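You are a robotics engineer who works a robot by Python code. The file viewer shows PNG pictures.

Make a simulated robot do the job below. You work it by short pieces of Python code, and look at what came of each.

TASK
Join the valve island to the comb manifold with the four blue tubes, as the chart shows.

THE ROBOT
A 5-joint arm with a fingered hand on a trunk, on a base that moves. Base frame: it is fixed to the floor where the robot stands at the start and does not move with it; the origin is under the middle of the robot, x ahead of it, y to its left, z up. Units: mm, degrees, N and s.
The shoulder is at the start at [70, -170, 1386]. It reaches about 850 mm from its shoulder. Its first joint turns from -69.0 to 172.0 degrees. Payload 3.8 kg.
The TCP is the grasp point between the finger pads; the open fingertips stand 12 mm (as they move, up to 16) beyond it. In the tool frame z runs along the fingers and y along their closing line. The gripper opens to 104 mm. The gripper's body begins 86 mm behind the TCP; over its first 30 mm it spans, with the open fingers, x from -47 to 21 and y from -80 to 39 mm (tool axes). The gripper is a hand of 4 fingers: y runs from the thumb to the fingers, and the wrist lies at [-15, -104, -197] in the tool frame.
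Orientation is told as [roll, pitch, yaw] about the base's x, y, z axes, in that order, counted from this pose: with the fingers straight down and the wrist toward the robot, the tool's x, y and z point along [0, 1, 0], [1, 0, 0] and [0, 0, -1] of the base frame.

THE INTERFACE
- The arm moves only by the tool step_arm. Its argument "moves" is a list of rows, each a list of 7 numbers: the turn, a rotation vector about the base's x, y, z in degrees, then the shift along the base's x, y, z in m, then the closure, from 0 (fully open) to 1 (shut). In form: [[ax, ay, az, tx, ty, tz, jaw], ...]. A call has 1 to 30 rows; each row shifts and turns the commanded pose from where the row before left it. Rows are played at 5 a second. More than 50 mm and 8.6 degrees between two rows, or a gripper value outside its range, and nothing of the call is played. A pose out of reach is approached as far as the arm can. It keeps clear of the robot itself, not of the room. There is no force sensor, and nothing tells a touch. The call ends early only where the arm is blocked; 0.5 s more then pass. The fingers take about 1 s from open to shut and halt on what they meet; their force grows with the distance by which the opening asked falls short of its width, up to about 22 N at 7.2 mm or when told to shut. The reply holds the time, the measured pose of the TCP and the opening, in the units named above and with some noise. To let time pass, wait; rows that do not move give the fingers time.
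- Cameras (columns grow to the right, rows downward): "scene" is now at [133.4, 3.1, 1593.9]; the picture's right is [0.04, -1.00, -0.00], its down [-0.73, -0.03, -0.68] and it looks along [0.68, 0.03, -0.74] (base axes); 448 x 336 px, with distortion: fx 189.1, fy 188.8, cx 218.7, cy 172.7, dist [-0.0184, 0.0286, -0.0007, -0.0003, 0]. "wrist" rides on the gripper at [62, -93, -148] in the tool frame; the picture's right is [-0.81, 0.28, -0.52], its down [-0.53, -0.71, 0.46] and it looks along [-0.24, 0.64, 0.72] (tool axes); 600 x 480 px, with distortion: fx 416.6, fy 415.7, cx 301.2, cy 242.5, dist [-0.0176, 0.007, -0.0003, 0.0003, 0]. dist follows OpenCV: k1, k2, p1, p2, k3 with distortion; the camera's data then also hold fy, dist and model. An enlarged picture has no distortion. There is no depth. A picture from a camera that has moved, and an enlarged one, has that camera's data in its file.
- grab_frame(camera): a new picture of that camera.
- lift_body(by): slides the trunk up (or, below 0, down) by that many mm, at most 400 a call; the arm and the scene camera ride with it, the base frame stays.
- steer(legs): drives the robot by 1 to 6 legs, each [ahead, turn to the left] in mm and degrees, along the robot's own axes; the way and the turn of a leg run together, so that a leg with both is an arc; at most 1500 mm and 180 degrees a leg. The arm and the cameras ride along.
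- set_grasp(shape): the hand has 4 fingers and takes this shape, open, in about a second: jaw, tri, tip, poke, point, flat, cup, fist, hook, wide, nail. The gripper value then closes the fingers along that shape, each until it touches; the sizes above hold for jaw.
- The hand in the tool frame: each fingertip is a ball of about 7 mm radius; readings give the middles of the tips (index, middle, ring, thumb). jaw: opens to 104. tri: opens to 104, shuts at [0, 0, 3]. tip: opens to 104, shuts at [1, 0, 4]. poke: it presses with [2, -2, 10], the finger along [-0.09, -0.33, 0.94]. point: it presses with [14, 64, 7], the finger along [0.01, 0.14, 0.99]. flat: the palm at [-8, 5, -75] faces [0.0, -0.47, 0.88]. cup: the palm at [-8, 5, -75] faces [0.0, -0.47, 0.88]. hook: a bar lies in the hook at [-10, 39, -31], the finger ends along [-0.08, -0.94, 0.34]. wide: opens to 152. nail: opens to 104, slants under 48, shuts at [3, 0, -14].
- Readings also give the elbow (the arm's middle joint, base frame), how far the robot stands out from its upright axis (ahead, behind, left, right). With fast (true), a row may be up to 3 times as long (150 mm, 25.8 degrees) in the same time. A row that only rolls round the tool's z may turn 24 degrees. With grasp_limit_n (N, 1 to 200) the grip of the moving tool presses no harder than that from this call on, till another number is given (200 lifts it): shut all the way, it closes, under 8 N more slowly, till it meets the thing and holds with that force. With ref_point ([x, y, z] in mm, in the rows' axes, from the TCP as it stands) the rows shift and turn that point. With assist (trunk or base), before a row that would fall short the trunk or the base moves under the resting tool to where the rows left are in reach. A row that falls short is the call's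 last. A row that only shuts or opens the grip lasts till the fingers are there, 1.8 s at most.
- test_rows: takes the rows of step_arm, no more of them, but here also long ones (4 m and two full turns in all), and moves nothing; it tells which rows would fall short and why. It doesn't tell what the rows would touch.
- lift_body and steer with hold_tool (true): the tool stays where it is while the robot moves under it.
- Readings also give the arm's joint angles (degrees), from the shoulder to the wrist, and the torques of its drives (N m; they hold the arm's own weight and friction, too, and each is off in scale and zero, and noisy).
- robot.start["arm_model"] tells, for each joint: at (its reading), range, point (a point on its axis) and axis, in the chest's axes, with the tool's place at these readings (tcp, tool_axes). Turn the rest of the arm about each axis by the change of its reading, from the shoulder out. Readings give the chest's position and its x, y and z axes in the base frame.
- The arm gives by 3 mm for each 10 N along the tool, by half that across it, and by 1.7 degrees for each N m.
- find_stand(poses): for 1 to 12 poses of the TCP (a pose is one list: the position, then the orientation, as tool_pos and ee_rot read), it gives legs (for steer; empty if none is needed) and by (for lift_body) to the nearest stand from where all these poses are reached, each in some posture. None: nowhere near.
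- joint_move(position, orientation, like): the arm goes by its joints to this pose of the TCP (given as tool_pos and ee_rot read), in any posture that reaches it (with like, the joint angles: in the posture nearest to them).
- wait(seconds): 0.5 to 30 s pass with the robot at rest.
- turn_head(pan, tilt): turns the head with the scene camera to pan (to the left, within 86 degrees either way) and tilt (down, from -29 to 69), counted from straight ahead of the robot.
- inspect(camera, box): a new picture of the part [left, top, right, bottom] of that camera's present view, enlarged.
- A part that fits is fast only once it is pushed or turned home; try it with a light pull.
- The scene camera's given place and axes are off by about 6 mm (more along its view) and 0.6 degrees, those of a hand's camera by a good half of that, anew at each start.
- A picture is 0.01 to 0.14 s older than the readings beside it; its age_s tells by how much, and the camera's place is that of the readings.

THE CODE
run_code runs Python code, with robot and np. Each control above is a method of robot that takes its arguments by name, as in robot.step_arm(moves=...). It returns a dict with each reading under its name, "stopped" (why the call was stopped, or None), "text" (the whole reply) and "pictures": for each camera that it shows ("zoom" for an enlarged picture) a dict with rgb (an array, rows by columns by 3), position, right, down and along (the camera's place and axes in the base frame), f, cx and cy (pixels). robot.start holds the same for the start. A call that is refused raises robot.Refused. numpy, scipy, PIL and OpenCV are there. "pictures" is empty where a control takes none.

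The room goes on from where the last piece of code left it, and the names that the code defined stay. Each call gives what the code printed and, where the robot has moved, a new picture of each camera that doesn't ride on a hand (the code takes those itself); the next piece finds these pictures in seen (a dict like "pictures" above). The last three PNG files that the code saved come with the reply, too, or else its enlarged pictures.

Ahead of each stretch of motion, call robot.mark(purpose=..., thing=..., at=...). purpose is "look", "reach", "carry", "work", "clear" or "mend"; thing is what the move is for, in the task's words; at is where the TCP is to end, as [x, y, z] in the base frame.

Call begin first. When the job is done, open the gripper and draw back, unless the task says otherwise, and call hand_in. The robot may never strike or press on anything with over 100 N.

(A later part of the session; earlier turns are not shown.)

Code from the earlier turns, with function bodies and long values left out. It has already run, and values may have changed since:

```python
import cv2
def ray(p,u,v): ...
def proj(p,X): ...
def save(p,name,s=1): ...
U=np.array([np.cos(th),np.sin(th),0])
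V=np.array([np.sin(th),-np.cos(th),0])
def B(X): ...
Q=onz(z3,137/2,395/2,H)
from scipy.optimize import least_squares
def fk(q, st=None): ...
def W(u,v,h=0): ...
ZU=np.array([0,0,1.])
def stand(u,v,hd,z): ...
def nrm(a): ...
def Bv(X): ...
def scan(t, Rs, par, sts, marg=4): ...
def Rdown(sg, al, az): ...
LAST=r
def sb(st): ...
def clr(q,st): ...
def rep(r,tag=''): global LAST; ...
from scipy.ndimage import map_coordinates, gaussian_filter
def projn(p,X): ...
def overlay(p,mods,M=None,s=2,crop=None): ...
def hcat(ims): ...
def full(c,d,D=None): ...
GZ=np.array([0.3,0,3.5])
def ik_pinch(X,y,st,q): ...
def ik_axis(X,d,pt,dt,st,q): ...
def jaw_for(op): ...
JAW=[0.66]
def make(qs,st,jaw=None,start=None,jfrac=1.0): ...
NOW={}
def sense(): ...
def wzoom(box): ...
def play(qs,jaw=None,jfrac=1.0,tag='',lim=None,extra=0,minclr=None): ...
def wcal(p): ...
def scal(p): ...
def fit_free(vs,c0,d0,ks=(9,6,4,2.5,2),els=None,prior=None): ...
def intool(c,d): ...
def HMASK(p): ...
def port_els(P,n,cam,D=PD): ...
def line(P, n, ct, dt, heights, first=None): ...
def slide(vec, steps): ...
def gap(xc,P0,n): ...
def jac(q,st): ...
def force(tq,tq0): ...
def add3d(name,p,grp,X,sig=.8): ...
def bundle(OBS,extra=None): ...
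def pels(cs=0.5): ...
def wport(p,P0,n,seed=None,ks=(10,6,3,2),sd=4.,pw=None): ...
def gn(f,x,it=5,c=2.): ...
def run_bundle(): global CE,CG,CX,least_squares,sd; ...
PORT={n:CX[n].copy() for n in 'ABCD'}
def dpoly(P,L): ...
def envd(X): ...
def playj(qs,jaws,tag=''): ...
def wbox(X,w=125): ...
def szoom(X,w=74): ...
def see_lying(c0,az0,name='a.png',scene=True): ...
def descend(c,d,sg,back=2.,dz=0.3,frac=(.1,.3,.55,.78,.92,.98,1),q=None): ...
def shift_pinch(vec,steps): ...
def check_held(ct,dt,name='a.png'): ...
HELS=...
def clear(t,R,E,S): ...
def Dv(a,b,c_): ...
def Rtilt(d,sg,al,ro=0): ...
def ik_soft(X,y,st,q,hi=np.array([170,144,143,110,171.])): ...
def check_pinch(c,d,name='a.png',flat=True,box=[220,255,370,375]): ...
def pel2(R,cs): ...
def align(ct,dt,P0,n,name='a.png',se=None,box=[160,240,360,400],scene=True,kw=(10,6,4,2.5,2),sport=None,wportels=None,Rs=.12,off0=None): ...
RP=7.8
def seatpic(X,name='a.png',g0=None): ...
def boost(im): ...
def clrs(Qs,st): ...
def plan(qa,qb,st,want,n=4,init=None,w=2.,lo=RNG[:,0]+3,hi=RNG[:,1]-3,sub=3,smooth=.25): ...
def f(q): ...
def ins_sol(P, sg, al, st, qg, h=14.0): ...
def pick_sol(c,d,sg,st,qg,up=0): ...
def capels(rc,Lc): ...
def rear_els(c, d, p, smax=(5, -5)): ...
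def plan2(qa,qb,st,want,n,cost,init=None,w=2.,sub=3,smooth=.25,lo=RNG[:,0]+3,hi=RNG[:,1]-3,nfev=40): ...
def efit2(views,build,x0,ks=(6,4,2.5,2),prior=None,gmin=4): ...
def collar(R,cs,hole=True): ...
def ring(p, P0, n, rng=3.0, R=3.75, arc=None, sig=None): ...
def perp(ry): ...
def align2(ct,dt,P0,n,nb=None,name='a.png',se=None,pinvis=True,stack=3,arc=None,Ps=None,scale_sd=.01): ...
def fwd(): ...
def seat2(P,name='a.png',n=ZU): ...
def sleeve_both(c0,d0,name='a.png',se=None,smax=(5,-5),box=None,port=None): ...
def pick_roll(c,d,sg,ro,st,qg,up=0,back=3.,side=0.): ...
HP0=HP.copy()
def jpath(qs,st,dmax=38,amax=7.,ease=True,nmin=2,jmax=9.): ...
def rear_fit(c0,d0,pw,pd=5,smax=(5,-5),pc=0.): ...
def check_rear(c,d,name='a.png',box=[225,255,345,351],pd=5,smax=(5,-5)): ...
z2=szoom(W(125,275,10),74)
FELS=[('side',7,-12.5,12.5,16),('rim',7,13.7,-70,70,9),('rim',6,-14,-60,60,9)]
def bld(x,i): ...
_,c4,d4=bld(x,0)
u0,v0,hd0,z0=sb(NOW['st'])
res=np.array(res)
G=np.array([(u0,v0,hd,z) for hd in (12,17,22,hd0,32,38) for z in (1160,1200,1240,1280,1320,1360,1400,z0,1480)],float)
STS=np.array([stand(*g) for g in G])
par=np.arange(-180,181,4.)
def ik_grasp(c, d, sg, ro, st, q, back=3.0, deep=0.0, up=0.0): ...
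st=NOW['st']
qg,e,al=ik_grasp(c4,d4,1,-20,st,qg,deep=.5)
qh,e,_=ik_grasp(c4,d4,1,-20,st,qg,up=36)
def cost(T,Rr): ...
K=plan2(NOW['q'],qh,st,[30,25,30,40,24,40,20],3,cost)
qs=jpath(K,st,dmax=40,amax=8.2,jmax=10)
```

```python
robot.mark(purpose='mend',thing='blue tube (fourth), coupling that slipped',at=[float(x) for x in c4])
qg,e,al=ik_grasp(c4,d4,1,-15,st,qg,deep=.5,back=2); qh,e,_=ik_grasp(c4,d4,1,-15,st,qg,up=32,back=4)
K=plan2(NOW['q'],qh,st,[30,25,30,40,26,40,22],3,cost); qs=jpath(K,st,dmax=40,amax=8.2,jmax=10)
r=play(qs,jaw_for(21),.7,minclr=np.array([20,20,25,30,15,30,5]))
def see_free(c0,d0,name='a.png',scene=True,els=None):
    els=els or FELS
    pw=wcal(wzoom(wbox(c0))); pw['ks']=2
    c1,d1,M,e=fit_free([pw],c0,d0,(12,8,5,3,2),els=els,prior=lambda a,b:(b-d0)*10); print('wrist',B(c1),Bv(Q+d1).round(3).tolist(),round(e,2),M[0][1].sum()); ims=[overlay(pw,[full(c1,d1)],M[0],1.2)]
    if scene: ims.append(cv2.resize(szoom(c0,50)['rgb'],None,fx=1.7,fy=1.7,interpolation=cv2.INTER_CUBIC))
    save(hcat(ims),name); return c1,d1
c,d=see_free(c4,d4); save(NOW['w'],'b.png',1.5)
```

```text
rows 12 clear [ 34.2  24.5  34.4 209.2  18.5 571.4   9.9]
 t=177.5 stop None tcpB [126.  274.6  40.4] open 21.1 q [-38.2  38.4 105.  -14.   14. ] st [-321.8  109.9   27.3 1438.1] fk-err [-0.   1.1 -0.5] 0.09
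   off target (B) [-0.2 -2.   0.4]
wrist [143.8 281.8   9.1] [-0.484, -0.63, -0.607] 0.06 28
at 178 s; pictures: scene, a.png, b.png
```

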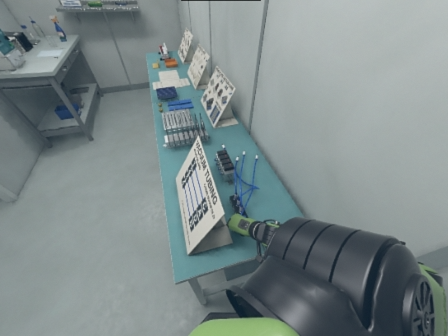

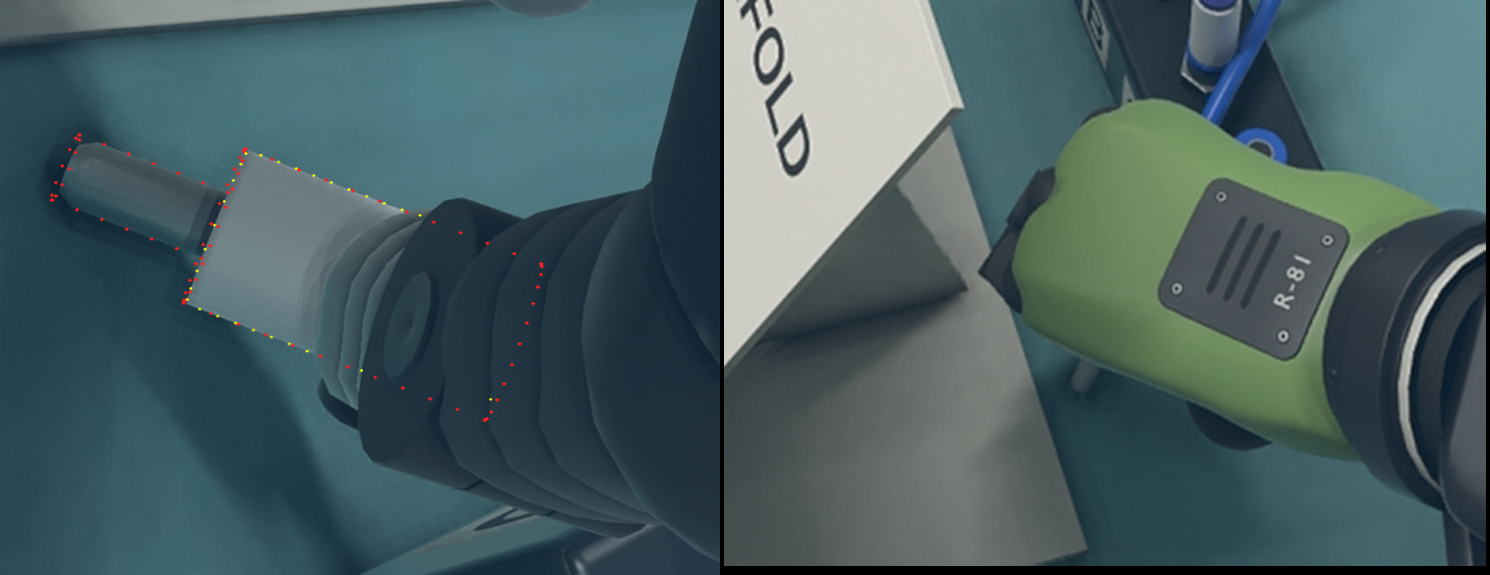

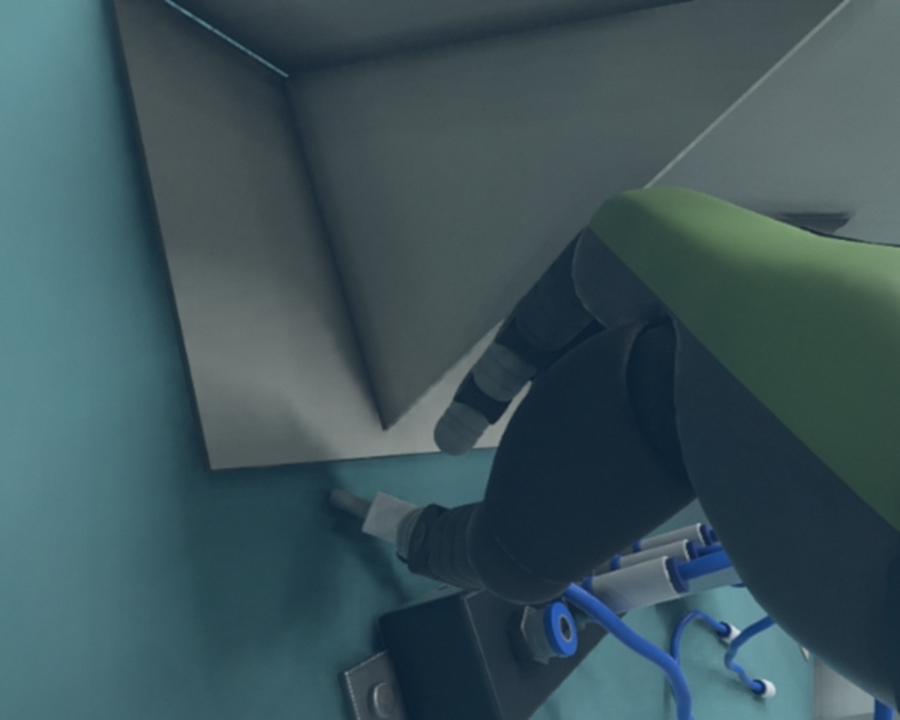

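```python
c=(c+c4)/2; d=nrm(d+d4); st=NOW['st']; off=fk(NOW['q'],st)[0]-NOW['t']; y_=Rtilt(d,1,0,-15)[:,1]; q=NOW['q']; qs=[]
for up in (28,20,12,5.5,1.5,0):
    q,e,al=ik_grasp(c+off+y_*2.,d,1,-15,st,q,back=2.3+up*.04,deep=.6,up=up); qs.append(q)
r=play(qs); print(LAST['fingertips'],[B(NOW['t']+NOW['R']@np.array(f)) for f in LAST['fingertips'][::3]],LAST['joint torques'])
a,b=check_held(*intool(c,d))
```

```text
rows 6 clear [  8.5  76.9  19.6 233.4   2.3 592.   44.7]
 t=179.6 stop None tcpB [143.5 284.1  15.8] open 21.1 q [-33.6  34.7  97.8 -11.7   8.2] st [-321.9  109.9   27.3 1438.1] fk-err [ 0.8  0.9 -0.4] 0.04
   off target (B) [-1.2  1.4  2.3]
[[0.4, 17.3, 4.5], [-7.9, -4.2, -47.1], [-25.5, -7.2, -55.2], [0.0, -17.8, 3.1]] [array([157. , 271.3,  15.3]), array([133.4, 296.6,   9.6])] [-0.09, 8.22, 0.68, 3.44, 0.24, 0.54, 0.18]
sleeve in tool [ 3.6 -1.   6. ] [0.964, 0.006, 0.264] e 0.07 n 55 offset beyond tips 1.55 along 3.9
at 180 s; pictures: scene, a.png
```

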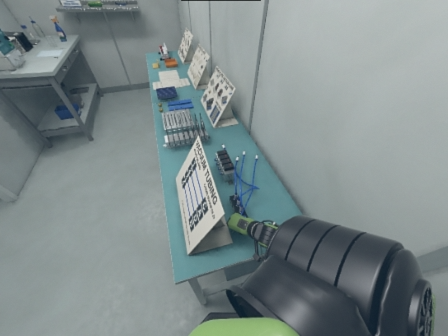

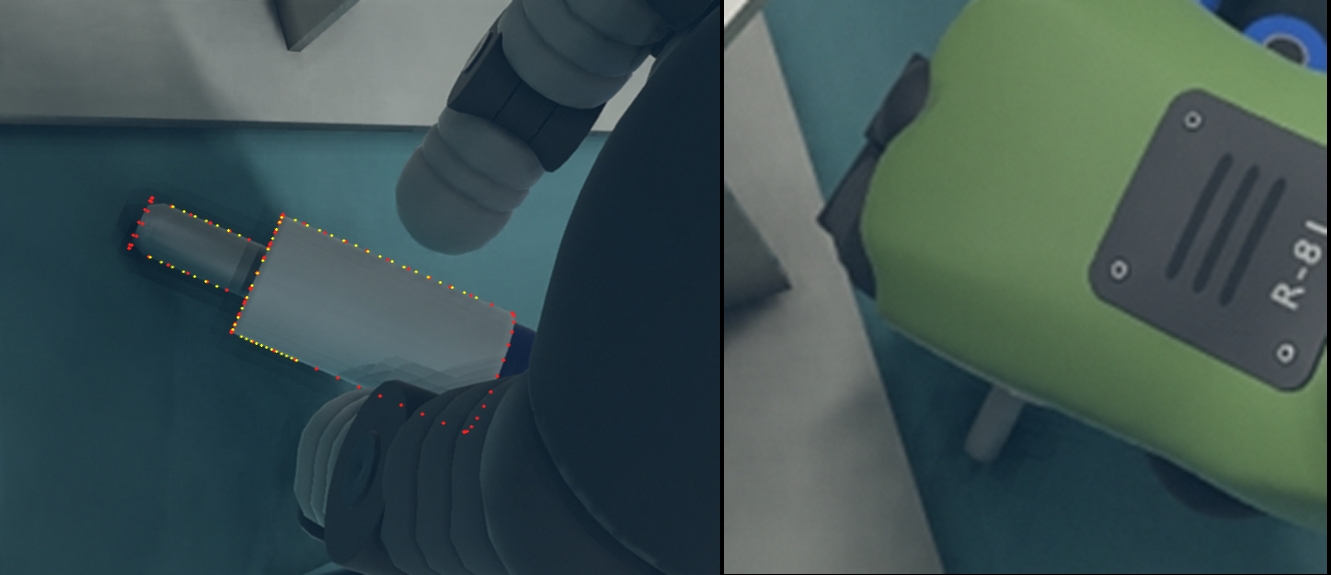

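```python
zz_=Rtilt(d,1,0,-15)[:,2]; qs=shift_pinch(zz_*2.2+d*1.,[1]); rows=make(qs,NOW['st'],None,fk(NOW['q'],NOW['st'])[:2])+[[0,0,0,0,0,0,1.]]
r=robot.step_arm(moves=rows,grasp_limit_n=200); JAW[0]=1.; rep(r); sense()
print(LAST['fingertips'],LAST['joint torques'])
ct,dt=check_held(*intool(c,d))
```

```text
t=181.1 stop None tcpB [144.9 284.   14.9] open 10.1 q [-33.1  34.3  97.2 -11.5   7.7] st [-321.9  109.9   27.3 1438.1] fk-err [ 1.1  1.5 -1.3] 0.19
[[1.5, 11.3, 5.1], [-8.2, -2.9, -51.7], [-25.1, -6.5, -60.9], [-0.3, -12.1, 2.2]] [0.24, 7.43, 0.84, 3.52, 0.23, 0.59, 0.13]
sleeve in tool [ 4.3 -0.2  2.2] [0.966, -0.039, 0.256] e 0.16 n 57 offset beyond tips -2.30 along 3.5
at 181 s; pictures: scene, a.png
```

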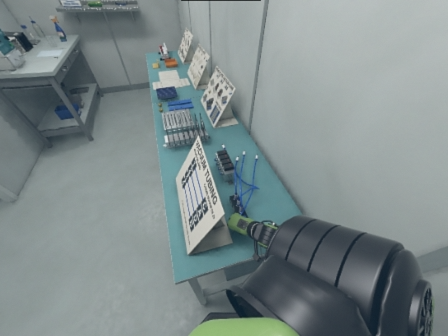

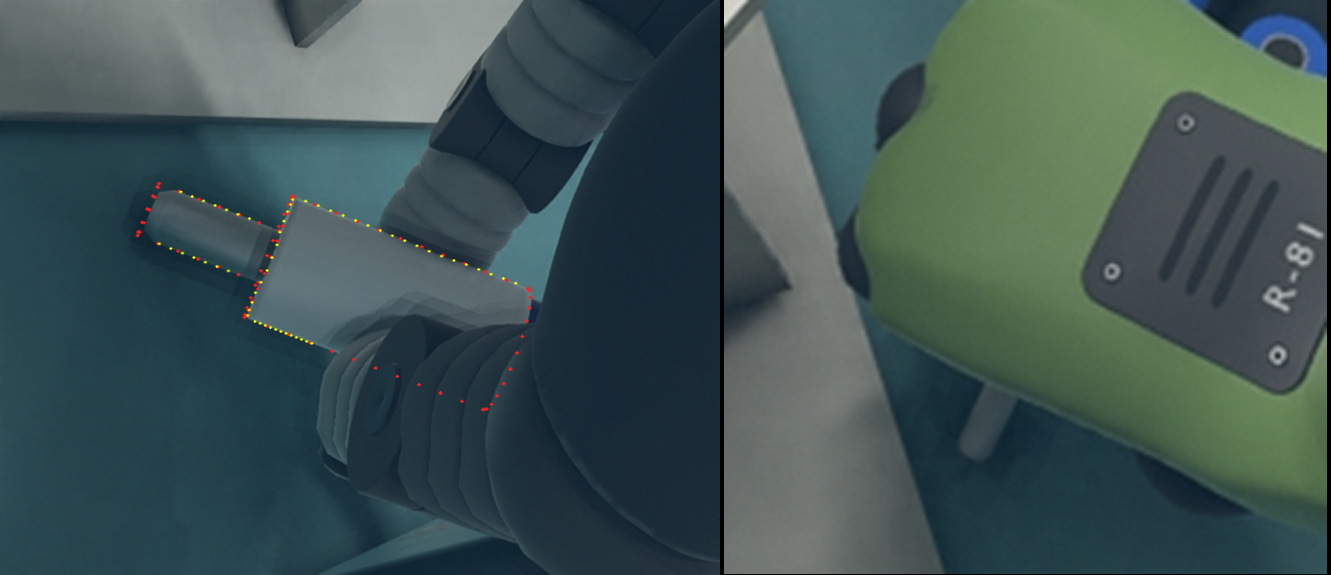

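```python
robot.mark(purpose='carry',thing='blue tube (fourth) to comb port D',at=[float(x) for x in PORT['D']+ZU*20])
st=NOW['st']; HP=np.vstack([HP0,[[5,33,-33,9],[2,20,-8,8],[6,31,-78,10],[0,-12,3,8],[0,11,4,8],[0,-15,-14,9]]])
ql=shift_pinch(ZU*28-U*5,[1])[0]
qi,e=ik_axis(PORT['D']+ZU*15,-ZU,ct+28*dt,dt,st,np.array([-35,39,75,43,-49.])); print(qi,e,clr(qi,st).round())
qi2,e=ik_axis(PORT['D']+ZU*24-V*9-U*8,nrm(-ZU-V*.1-U*.1),ct+28*dt,dt,st,qi)
def cost(T,Rr):
    c=T+Rr@ct; d=Rr@dt; e=envd(c+d*28)
    return np.r_[np.diff(T,axis=0).ravel()*.2,np.diff(T,2,axis=0).ravel()*.2,np.maximum(25-e[1:-1,4],0)*3]
K=plan2(ql,qi2,st,[25,22,30,40,15,40,15],3,cost)
qs=jpath(np.vstack([NOW['q'],K,qi]),st,dmax=16,amax=6.5)
for q in qs: t,R,_=fk(q,st); tip=t+R@(ct+28*dt); print(q.round(),B(t).round(),'tip',B(tip).round(),envd(tip)[[0,2,4]].round(),'exit',Bv(Q-R@dt).round(2).tolist(),clr(q,st).round())
```

```text
[-37.5  44.3  77.1  47.3 -44.8] 4.689687616022102e-06 [ 56.  57.  91. 229.  38. 592.  20.]
[-34.  36.  99. -13.  10.] [145. 283.  20.] tip [128. 264.  -0.] [10. 46. 44.] exit [0.52, 0.61, 0.59] [ 17.  89.  25. 233.   7. 592.  43.]
[-35.  38. 102. -14.  13.] [143. 281.  32.] tip [127. 261.  13.] [23. 48. 46.] exit [0.53, 0.62, 0.57] [ 29.  79.  29. 234.   9. 592.  45.]
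[-38.  41. 104. -14.  15.] [140. 287.  42.] tip [123. 268.  23.] [32. 56. 41.] exit [0.55, 0.6, 0.58] [ 39.  65.  39. 236.   6. 596.  44.]
[-39.  43. 103.  -8.  11.] [142. 288.  48.] tip [124. 271.  27.] [37. 58. 38.] exit [0.57, 0.53, 0.62] [ 44.  59.  42. 239.   9. 598.  45.]
[-39.  44. 102.  -3.   7.] [144. 284.  54.] tip [126. 269.  32.] [42. 56. 39.] exit [0.58, 0.48, 0.66] [ 51.  55.  42. 243.  16. 600.  48.]
[-40.  44. 100.   3.   3.] [146. 282.  61.] tip [128. 268.  38.] [47. 56. 40.] exit [0.57, 0.42, 0.7] [ 57.  52.  43. 247.  23. 603.  51.]
[-40.  46.  99.   9.  -1.] [147. 283.  67.] tip [130. 272.  42.] [51. 57. 38.] exit [0.56, 0.36, 0.75] [ 63.  48.  46. 246.  23. 604.  48.]
[-41.  47.  96.  15.  -6.] [148. 288.  71.] tip [132. 278.  44.] [54. 61. 33.] exit [0.53, 0.3, 0.8] [ 67.  45.  51. 245.  22. 604.  43.]
[-41.  47.  94.  21. -11.] [149. 292.  76.] tip [135. 283.  48.] [57. 65. 31.] exit [0.48, 0.25, 0.84] [ 72.  44.  57. 244.  24. 604.  39.]
[-41.  47.  91.  27. -16.] [151. 296.  81.] tip [138. 289.  51.] [61. 69. 29.] exit [0.42, 0.21, 0.88] [ 77.  44.  63. 242.  27. 603.  35.]
[-41.  47.  88.  34. -21.] [152. 303.  85.] tip [141. 297.  55.] [65. 75. 27.] exit [0.35, 0.17, 0.92] [ 83.  44.  70. 239.  30. 602.  30.]
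[-40.  47.  84.  40. -26.] [152. 310.  91.] tip [144. 305.  60.] [69. 83. 23.] exit [0.26, 0.14, 0.95] [ 79.  45.  79. 238.  36. 601.  27.]
[-39.  47.  80.  47. -32.] [152. 318.  98.] tip [147. 313.  66.] [75. 91. 24.] exit [0.17, 0.13, 0.98] [ 71.  48.  88. 237.  43. 600.  26.]
[-38.  46.  78.  49. -38.] [156. 324.  98.] tip [154. 321.  65.] [75. 97. 22.] exit [0.07, 0.08, 0.99] [ 64.  51.  92. 233.  44. 596.  23.]
[-38.  45.  77.  48. -43.] [158. 327.  93.] tip [158. 326.  60.] [70. 99. 17.] exit [0.02, 0.03, 1.0] [ 58.  55.  92. 231.  40. 593.  21.]
[-37.  44.  77.  47. -45.] [159. 328.  90.] tip [160. 328.  57.] [ 67. 100.  14.] exit [0.0, 0.0, 1.0] [ 56.  57.  91. 229.  38. 592.  20.]
at 181 s; pictures: none, as the robot has not moved
```

```python
r=play(qs); print(LAST['fingertips'][::3])
ct,dt=check_held(ct,dt,'b.png')
save(hcat([NOW['w']['rgb'],cv2.resize(szoom(W(250,380,50),110)['rgb'],None,fx=1.5,fy=1.5,interpolation=cv2.INTER_CUBIC)]),'a.png')
```

```text
rows 16 clear [ 16.6  43.7  25.4 229.5   6.1 591.6  20.5]
 t=184.8 stop None tcpB [156.9 330.4  89.8] open 10.0 q [-37.2  43.7  76.1  48.2 -45.7] st [-322.8  110.4   27.3 1441.4] fk-err [ 0.2 -0.6  1.1] 0.08
   off target (B) [-2.   1.7  0.1]
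[[1.5, 11.3, 5.1], [-0.3, -12.1, 2.2]]
sleeve in tool [3.8 0.  2.4] [0.963, -0.001, 0.268] e 0.25 n 53 offset beyond tips -2.05 along 3.1
at 185 s; pictures: scene, b.png, a.png
```

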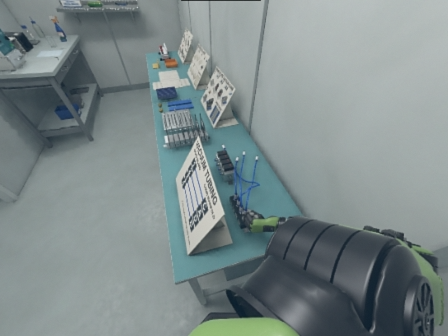

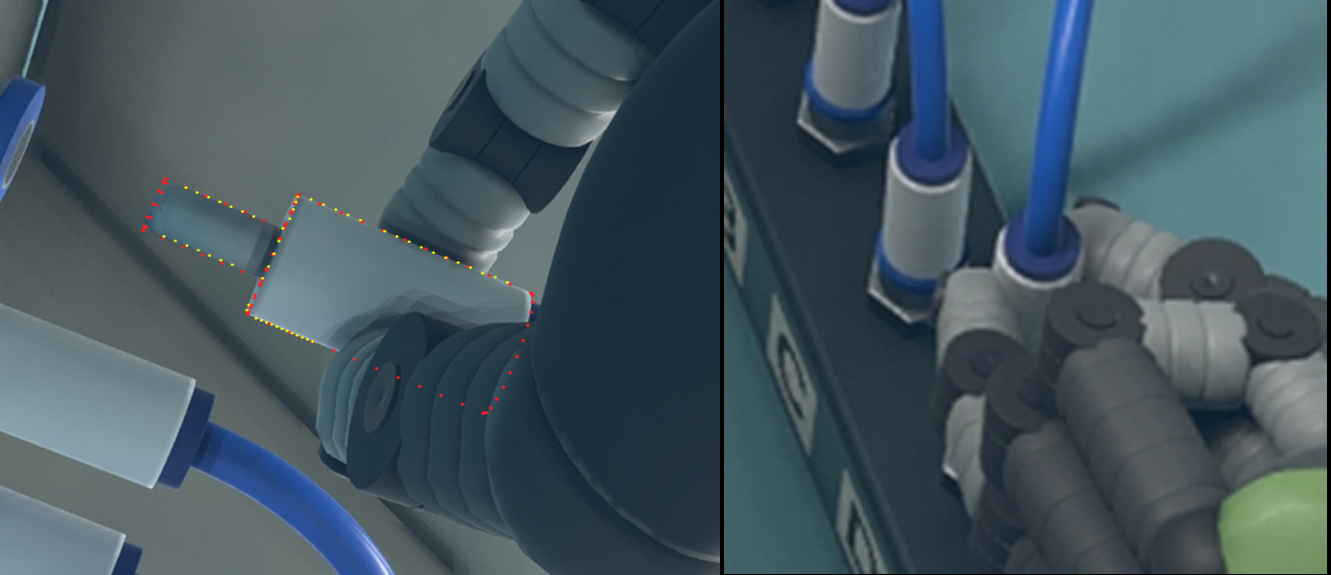

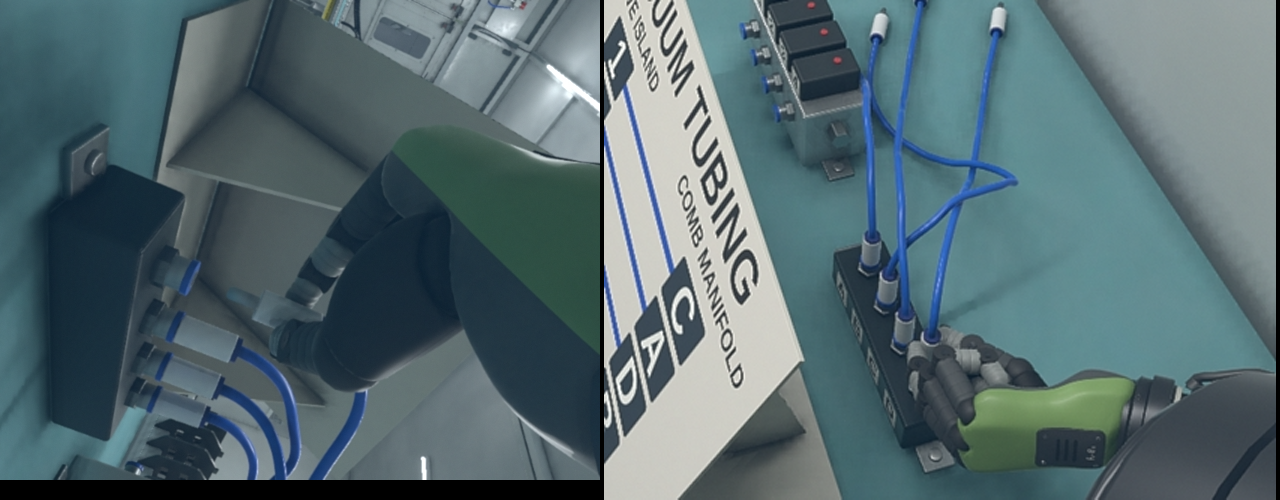

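```python
REFS=scal(z2); REFD,sc_=ring(REFS,PORT['D'],ZU); print(Bv(Q+REFD-PORT['D']),sc_)
def patch(p,X0,e1,e2,n1,n2,sh=(0,0)):
    g=np.stack(np.meshgrid(n1,n2),-1); P=X0+g[...,:1]*e1+g[...,1:]*e2; xy=projn(p,P.reshape(-1,3))+np.array(sh)
    if '_g' not in p: p['_g']=[gaussian_filter(p['rgb'][...,i].astype(float),0.8) for i in range(3)]
    return np.stack([map_coordinates(g_,[xy[:,1],xy[:,0]],order=1) for g_ in p['_g']],-1)
def scene_shift(pa,pb,pats):
    # pixel shift of pb against its pose, measured on rigid patches also seen in pa
    A=[patch(pa,*k) for k in pats]; A=[(a-a.mean(0))/a.std() for a in A]
    def f(sh):
        Bq=[patch(pb,*k,sh) for k in pats]; return np.concatenate([((b-b.mean(0))/b.std()-a).ravel() for a,b in zip(A,Bq)])
    s=least_squares(f,[.1,.1],diff_step=None,x_scale=1,loss='soft_l1',f_scale=.3); return s.x,float(np.abs(s.fun).mean())
PATS=[(W(196,307,10),U,ZU,np.arange(-16,17,.8),np.arange(-14,16,.8)),(W(232,307,10),U,ZU,np.arange(-16,17,.8),np.arange(-14,16,.8))]
def align3(ct,dt,P0,n,ref,name='a.png',box=[160,240,360,400],se=None,kw=(10,6,4,2.5,2)):
    pw=wcal(wzoom(box)); pw['mask']=HMASK(pw); c0=NOW['t']+NOW['R']@ct; d0=NOW['R']@dt
    c1,d1,M,e=fit_free([pw],c0,d0,kw,els=HELS,prior=lambda a,b:np.r_[(a-c0)*.15,(b-d0)*10])
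    ry=nrm(P0-pw['position']); csw=-ry@n; Aw=perp(ry)
    y_,M2,e2=efit2([pw],lambda x,i:(pel2(x[2],csw),P0+x[:2]@Aw,n),[0,0,RP],ks=(16,10,6,3,2),prior=lambda x:[(x[2]-7.9)*3]); Pw=P0+y_[:2]@Aw; Rw=y_[2]
    print('wrist: tip-port',Bv(Q+c1+28*d1-Pw).round(2).tolist(),'port off',Bv(Q+Pw-P0).round(2).tolist(),'R %.2f'%Rw,'e',round(e,2),e2,'ray',Bv(Q+ry).round(2).tolist())
    zs=[szoom(P0+n*15) for _ in range(3)]; ps=scal(zs[0]); ps['rgb']=np.mean([z['rgb'] for z in zs],0).astype(np.uint8); As=perp(nrm(P0-ps['position']))
    sh,es=scene_shift(ref[0],ps,ref[2]); uv=proj(ps,ref[1])+sh; o,dd=ray(ps,*uv); Ps=o+dd*((P0-o)@dd); print('scene shift',sh,round(es,2),'port off',Bv(Q+Ps-P0).round(2).tolist())
    se=se or [('rim',6,-14,-75,75,13),('rim',7,-13.7,60,100,3),('rim',7,-13.7,-100,-60,3)]
    oc,M4,e4=efit2([ps],lambda x,i:(se,c1+x@As,d1),As@(Ps-Pw),ks=(5,3,2),gmin=2,prior=lambda x:(x-As@(Ps-Pw))*.1); print('scene sleeve off',Bv(Q+oc@As).round(2).tolist(),e4)
    aa,bb=perp(d1); dd=d1.copy(); un=lambda x:(x[:3],nrm(dd+aa*x[3]/50+bb*x[4]/50),x[5:8],x[8:10]@As,x[10])
    def bld(x,i):
        c,d,P,of,s=un(x); return ([(el[0],el[1]*s)+el[2:] for el in HELS],c,d) if i==0 else (se,c+of,d)
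    def pri(x):
        c,d,P,of,s=un(x); return np.r_[(P-P0)*.3,x[8:10]*.05,(s-1)*30,x[3:5]*.2,As@(P+of-Ps)*2,Aw@(P-Pw)*3]
    x,MM,ee=efit2([dict(pw,wt=.5),dict(ps,wt=.7,ks=.7)],bld,np.r_[c1,0,0,Pw,oc,1],ks=(2,2,1.5),gmin=2,prior=pri)
    c,d,P,of,s=un(x); a,b=intool(c,d); sg=np.sign(b[0]); tip=c+28*d
    print('=> tip-port',Bv(Q+tip-P).round(2).tolist(),'axis',Bv(Q+d).round(3).tolist(),'port',B(P),'held',a,b.round(3).tolist(),'delta %.1f'%((a-GZ)@np.array([-b[2]*sg,0,b[0]*sg])),'scale %.3f'%s,ee,'of',x[8:10],'resid',pri(x)[8:])
    u,v=proj(ps,c-d*14+of); im=overlay(ps,[bld(x,1),([('rim',3.75,0,0,340,18)],P+of,n)],None,8)[max(int(v*8-300),0):int(v*8+400),max(int(u*8-220),0):int(u*8+220)]
    save(hcat([overlay(pw,[(pel2(Rw,csw),P,n),full(c,d)],None,1.5),im]),name); return dict(ct=a,dt=b,Pj=P,tip=tip)
for i in range(2): A_=align3(ct,dt,PORT['D'],ZU,(REFS,REFD,PATS))
```

```text
[-0.6  0.5 -0.1] 23.35773687192418
wrist: tip-port [-2.83, 1.53, 15.91] port off [-0.18, -0.09, -0.63] R 8.00 e 0.3 [0.08] ray [0.73, -0.67, -0.11]
scene shift [0.1 0.1] 0.08 port off [-0.63, 0.52, -0.15]
scene sleeve off [1.49, -1.45, 0.29] [0.19]
=> tip-port [-1.27, 0.04, 15.81] axis [-0.023, -0.025, -0.999] port [159.4 328.6  41.7] held [3.9 0.2 2.9] [0.973, -0.007, 0.23] delta -1.4 scale 1.009 [0.28, 0.11] of [ 0.1 -0.1] resid [-0.2  0.1  0.1 -0.1]
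wrist: tip-port [-2.67, 1.43, 15.92] port off [-0.18, -0.09, -0.64] R 8.00 e 0.24 [0.07] ray [0.73, -0.67, -0.11]
scene shift [0.1 0.1] 0.08 port off [-0.62, 0.53, -0.14]
scene sleeve off [1.41, -1.33, 0.29] [0.19]
=> tip-port [-1.22, 0.01, 15.82] axis [-0.021, -0.026, -0.999] port [159.4 328.6  41.7] held [3.9 0.2 2.9] [0.973, -0.007, 0.231] delta -1.4 scale 1.009 [0.26, 0.11] of [ 0.1 -0.2] resid [-0.2  0.1  0.1 -0.1]
at 185 s; pictures: a.png
```

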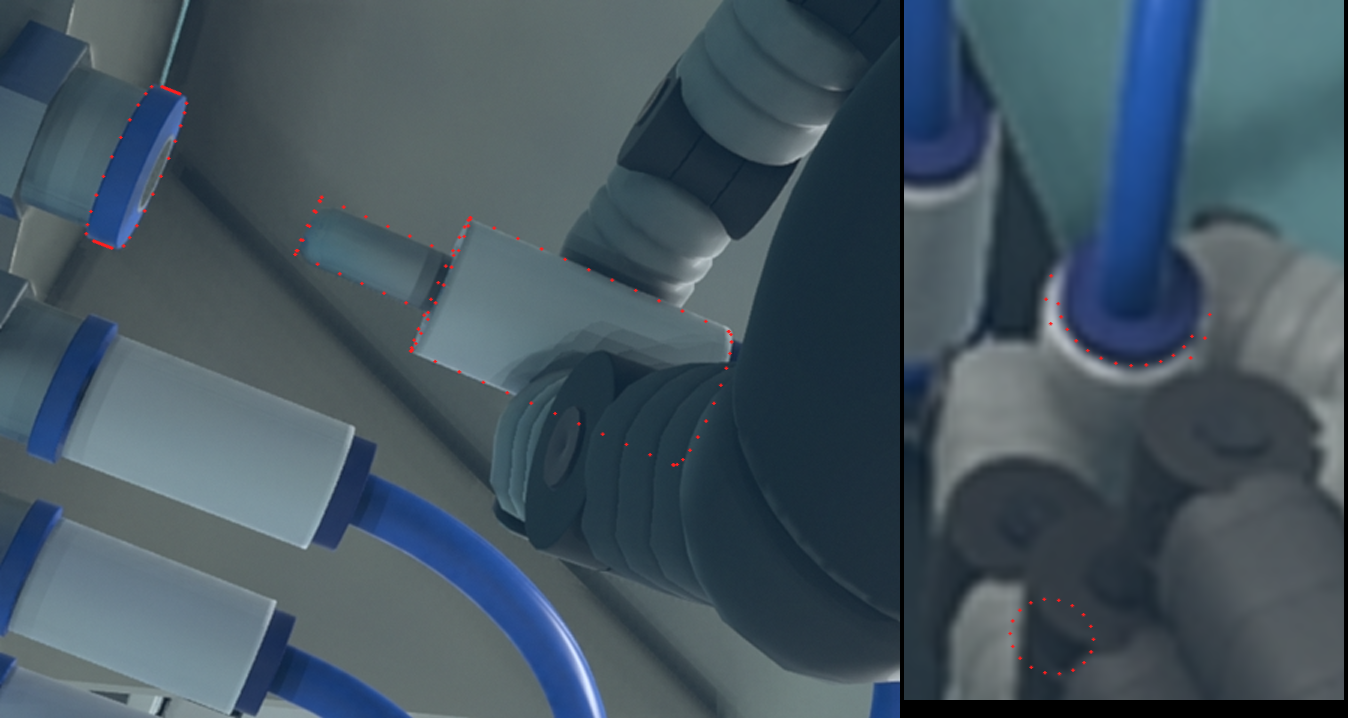

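```python
ct,dt=A_['ct'],A_['dt']
r=play(line(A_['Pj'],ZU,ct,dt,[11.5,6.5,3.5,2.3],first=2)); TQ0=np.array(LAST['joint torques'])
for i in range(2): A_=align3(ct,dt,PORT['D'],ZU,(REFS,REFD,PATS),box=[190,245,350,373])
```

```text
rows 4 clear [ 42.1  61.8  86.2 231.7  25.3 594.7  23. ]
 t=186.4 stop None tcpB [158.  329.9  76.7] open 10.0 q [-35.9  41.1  75.1  46.5 -48.4] st [-322.2  109.8   27.3 1439.4] fk-err [-0.4  0.4  0.6] 0.14
   off target (B) [ 0.4 -0.  -0.2]
wrist: tip-port [-1.87, 1.74, 1.58] port off [0.11, 0.11, 0.23] R 8.02 e 0.17 [0.05] ray [0.76, -0.64, -0.05]
scene shift [0.1 0. ] 0.09 port off [-0.59, 0.58, -0.11]
scene sleeve off [0.02, 0.04, 0.02] [0.28]
=> tip-port [-0.97, 1.01, 1.66] axis [-0.021, 0.034, -0.999] port [160.1 328.4  42.4] held [4.2 0.5 3.2] [0.977, -0.042, 0.207] delta -1.1 scale 1.005 [0.23, 0.31] of [0.3 0.7] resid [ 0.1 -0.1 -0.1  0.1]
wrist: tip-port [-1.88, 1.75, 1.58] port off [0.11, 0.11, 0.23] R 8.02 e 0.15 [0.06] ray [0.76, -0.64, -0.05]
scene shift [ 0.1 -0. ] 0.09 port off [-0.58, 0.58, -0.11]
scene sleeve off [0.0, 0.07, 0.02] [0.28]
=> tip-port [-1.05, 1.08, 1.65] axis [-0.023, 0.035, -0.999] port [160.1 328.4  42.4] held [4.2 0.5 3.2] [0.978, -0.043, 0.205] delta -1.1 scale 1.004 [0.23, 0.3] of [0.3 0.7] resid [ 0.1 -0.1 -0.1  0.1]
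at 186 s; pictures: scene, a.png
```

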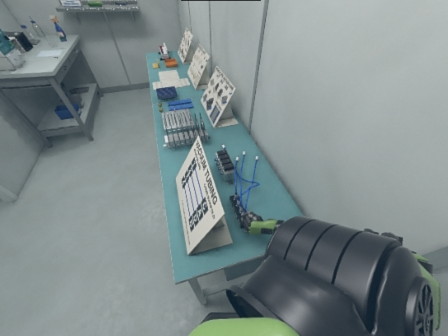

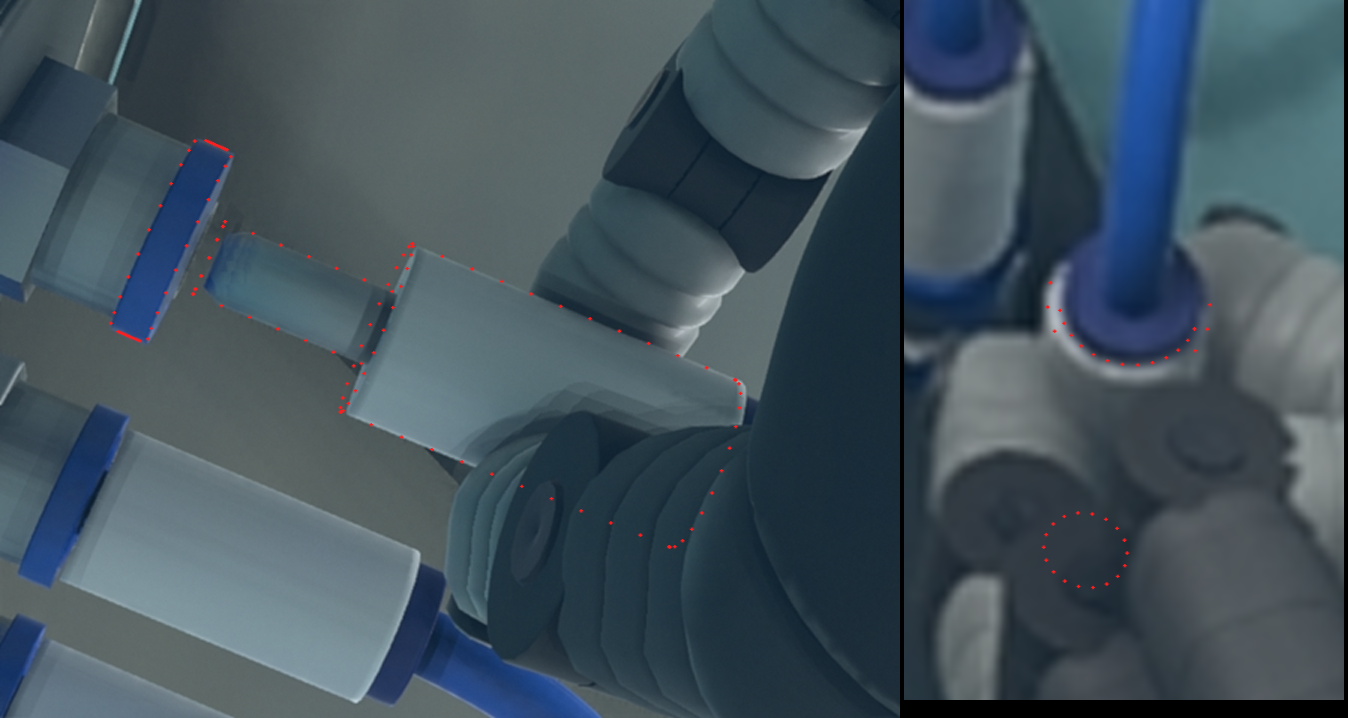

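```python
zs=[wzoom([215,275,315,355]) for _ in range(4)]; pw=wcal(zs[0]); pw['rgb']=np.mean([z['rgb'] for z in zs],0).astype(np.uint8)
im=np.clip((pw['rgb'].astype(float)-50)*2,0,255).astype(np.uint8); save(im,'a.png',2.2); print(B(pw['position']))
```

```text
[ 19.  447.1  50.7]
at 186 s; pictures: a.png
```

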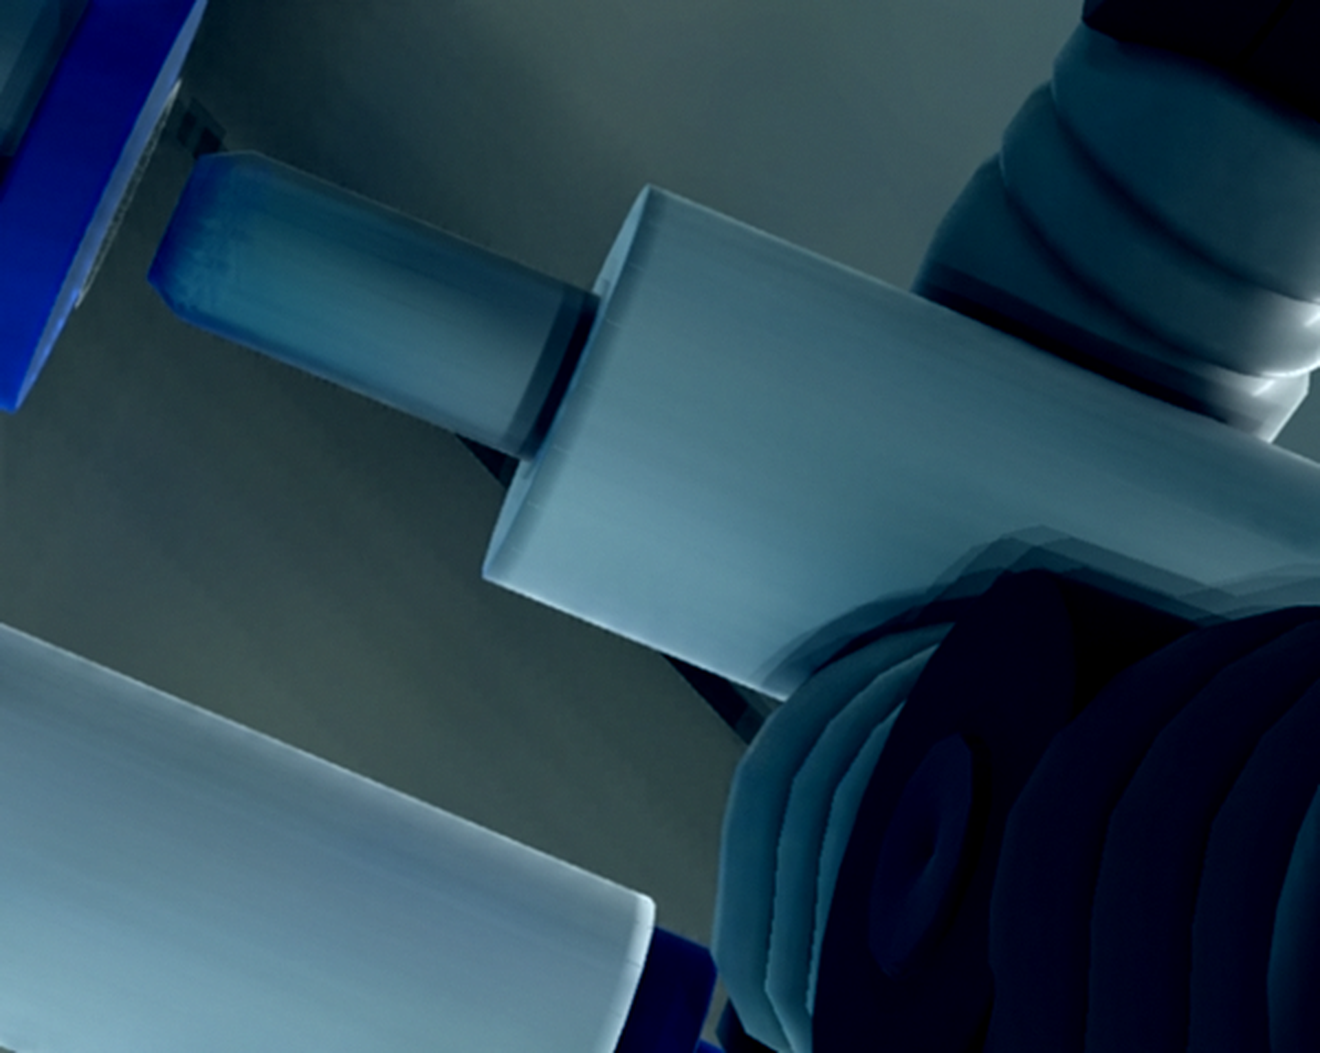

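```python
robot.mark(purpose='work',thing='press blue tube (fourth) into comb port D',at=[float(x) for x in NOW['t']-ZU*16])
ct=A_['ct']; dt=NOW['R'].T@nrm(-ZU-U*.003+V*.016); t_0=NOW['t'].copy(); TQ0=np.array(LAST['joint torques'])
q=NOW['q']; st=NOW['st']; tf,Rf,_=fk(q,st); qs=[]
for h in (.8,2.8,5.3,8.2):
    q,e=ik_axis(tf+Rf@ct-ZU*h+U*.35-V*.4,Rf@dt,ct,dt,st,q); qs.append(q)
r=play(qs); print('force',force(LAST['joint torques'],TQ0),'moved',Bv(Q+NOW['t']-t_0),LAST['fingertips'][::3])
def gapview(P,n,name='a.png'):
    u,v=proj(wcal(NOW['w']),P+n*12); g=wzoom([int(u-50),int(v-40),int(u+50),int(v+40)]); pw=wcal(g); pw['mask']=HMASK(pw); pw['ks']=1.6
    save(np.clip((g['rgb'].astype(float)-30)*1.6,0,255).astype(np.uint8),name,1.6); return pw
pw=gapview(PORT['D'],ZU)
```

```text
rows 4 clear [ 33.5  69.3  82.2 231.2  17.1 594.2  22.4]
 t=187.6 stop None tcpB [158.3 327.6  69.2] open 10.0 q [-34.4  38.9  73.4  46.1 -49.4] st [-323.4  109.3   27.3 1440.8] fk-err [-0.2 -0.8 -0.6] 0.17
   off target (B) [-0.3 -0.8 -0.1]
force [0.  0.2 3.6] moved [-0.  -1.2 -8.1] [[1.5, 11.3, 5.1], [-1.0, -10.8, 1.8]]
at 188 s; pictures: scene, a.png
```

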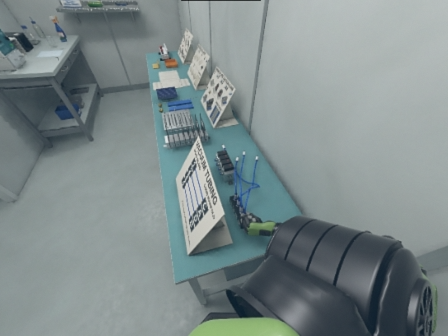

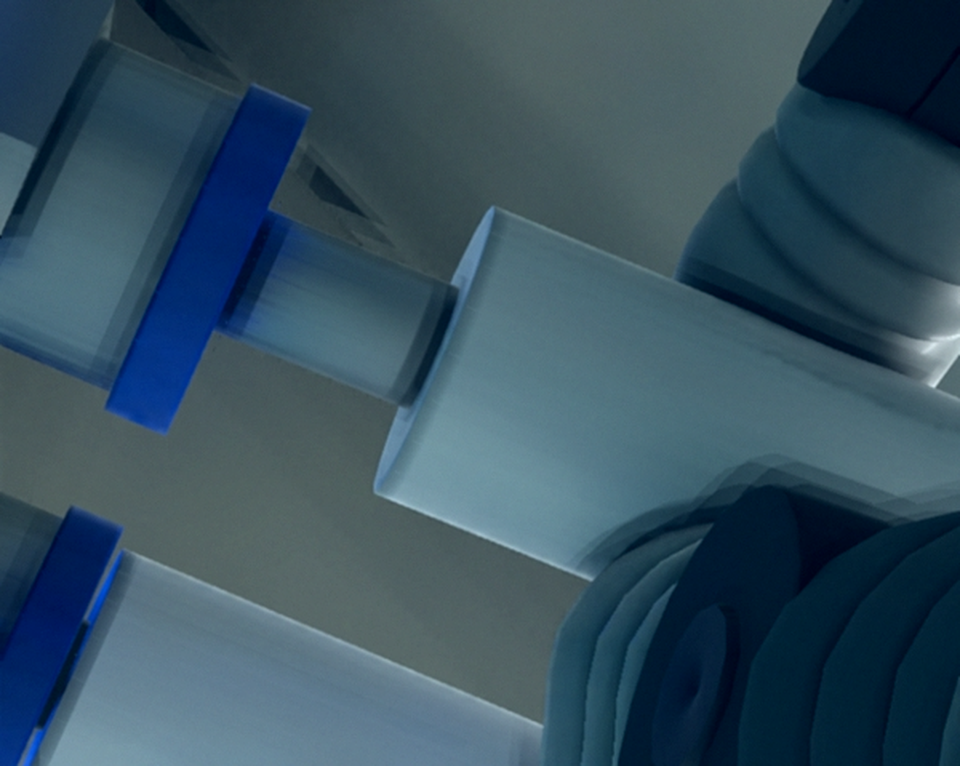

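```python
t_0=NOW['t'].copy()
r=play(slide(-ZU*16-U*1.5+V*1.5,[.15,.33,.52,.7,.87,1]),extra=1); print('force',force(LAST['joint torques'],TQ0),'moved',Bv(Q+NOW['t']-t_0),LAST['fingertips'][::3])
pw=gapview(PORT['D']-ZU*10+U*15,ZU)
```

```text
rows 7 clear [ 16.7  80.2  76.3 232.2   1.  595.2  23.2]
 t=189.5 stop None tcpB [157.7 328.7  54.4] open 9.2 q [-32.4  36.1  70.8  45.9 -51.2] st [-323.9  109.1   27.3 1440.4] fk-err [-0.5  1.2  0. ] 0.15
   off target (B) [ 1.9 -1.4  1.6]
force [ 2.7 -0.6  4.8] moved [  0.3   0.  -14.4] [[0.6, 8.3, 2.6], [-1.8, -8.2, 1.0]]
at 190 s; pictures: scene, a.png
```

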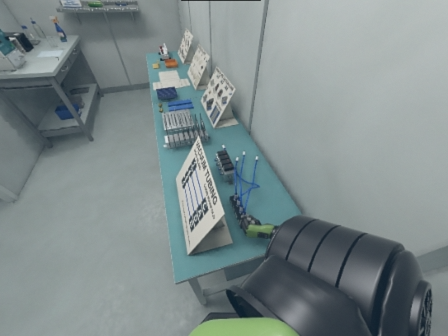

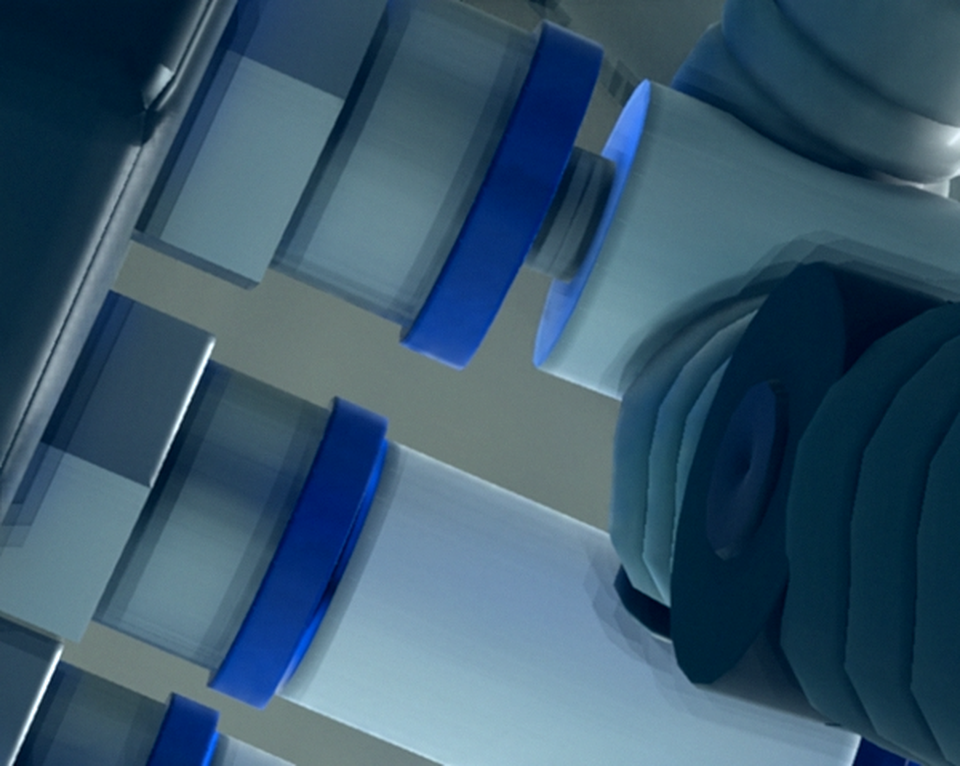

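```python
pw=wcal(wzoom([215,245,375,373])); 
y_,M2,e2=efit2([pw],lambda x,i:([('rim',8,0,-70,70,11),('rim',8,-3,-70,70,11),('side',8,-2.4,-.6,12)],x,ZU),PORT['D'],ks=(12,8,5,3,2),prior=lambda x:[((x-PORT['D'])@nrm(PORT['D']-pw['position']))*3]); print(B(y_),e2)
cw=y_+ZU*(14+3.3); a,b=intool(cw,-ZU); print(a,b,'delta',(a-GZ)@np.array([-b[2],0,b[0]]),'along',(a-GZ)@b)
save(overlay(pw,[([('rim',8,0,-70,70,11),('rim',8,-3,-70,70,11)],y_,ZU),full(cw,-ZU)],None,1.5),'a.png')
save(szoom(cw,50),'b.png',3); print(LAST['joint torques'],TQ0)
```

```text
[160.1 327.9  41.6] [0.21]
[-4.9  0.1  1.1] [ 1.  -0.   0.2] delta -1.2184101109335213 along -5.60390197438142
[-3.1, 7.62, 0.73, 0.76, 0.23, -0.32, 0.34] [-0.2  9.   0.8  2.2  0.2  0.7  0.1]
at 190 s; pictures: a.png, b.png
```

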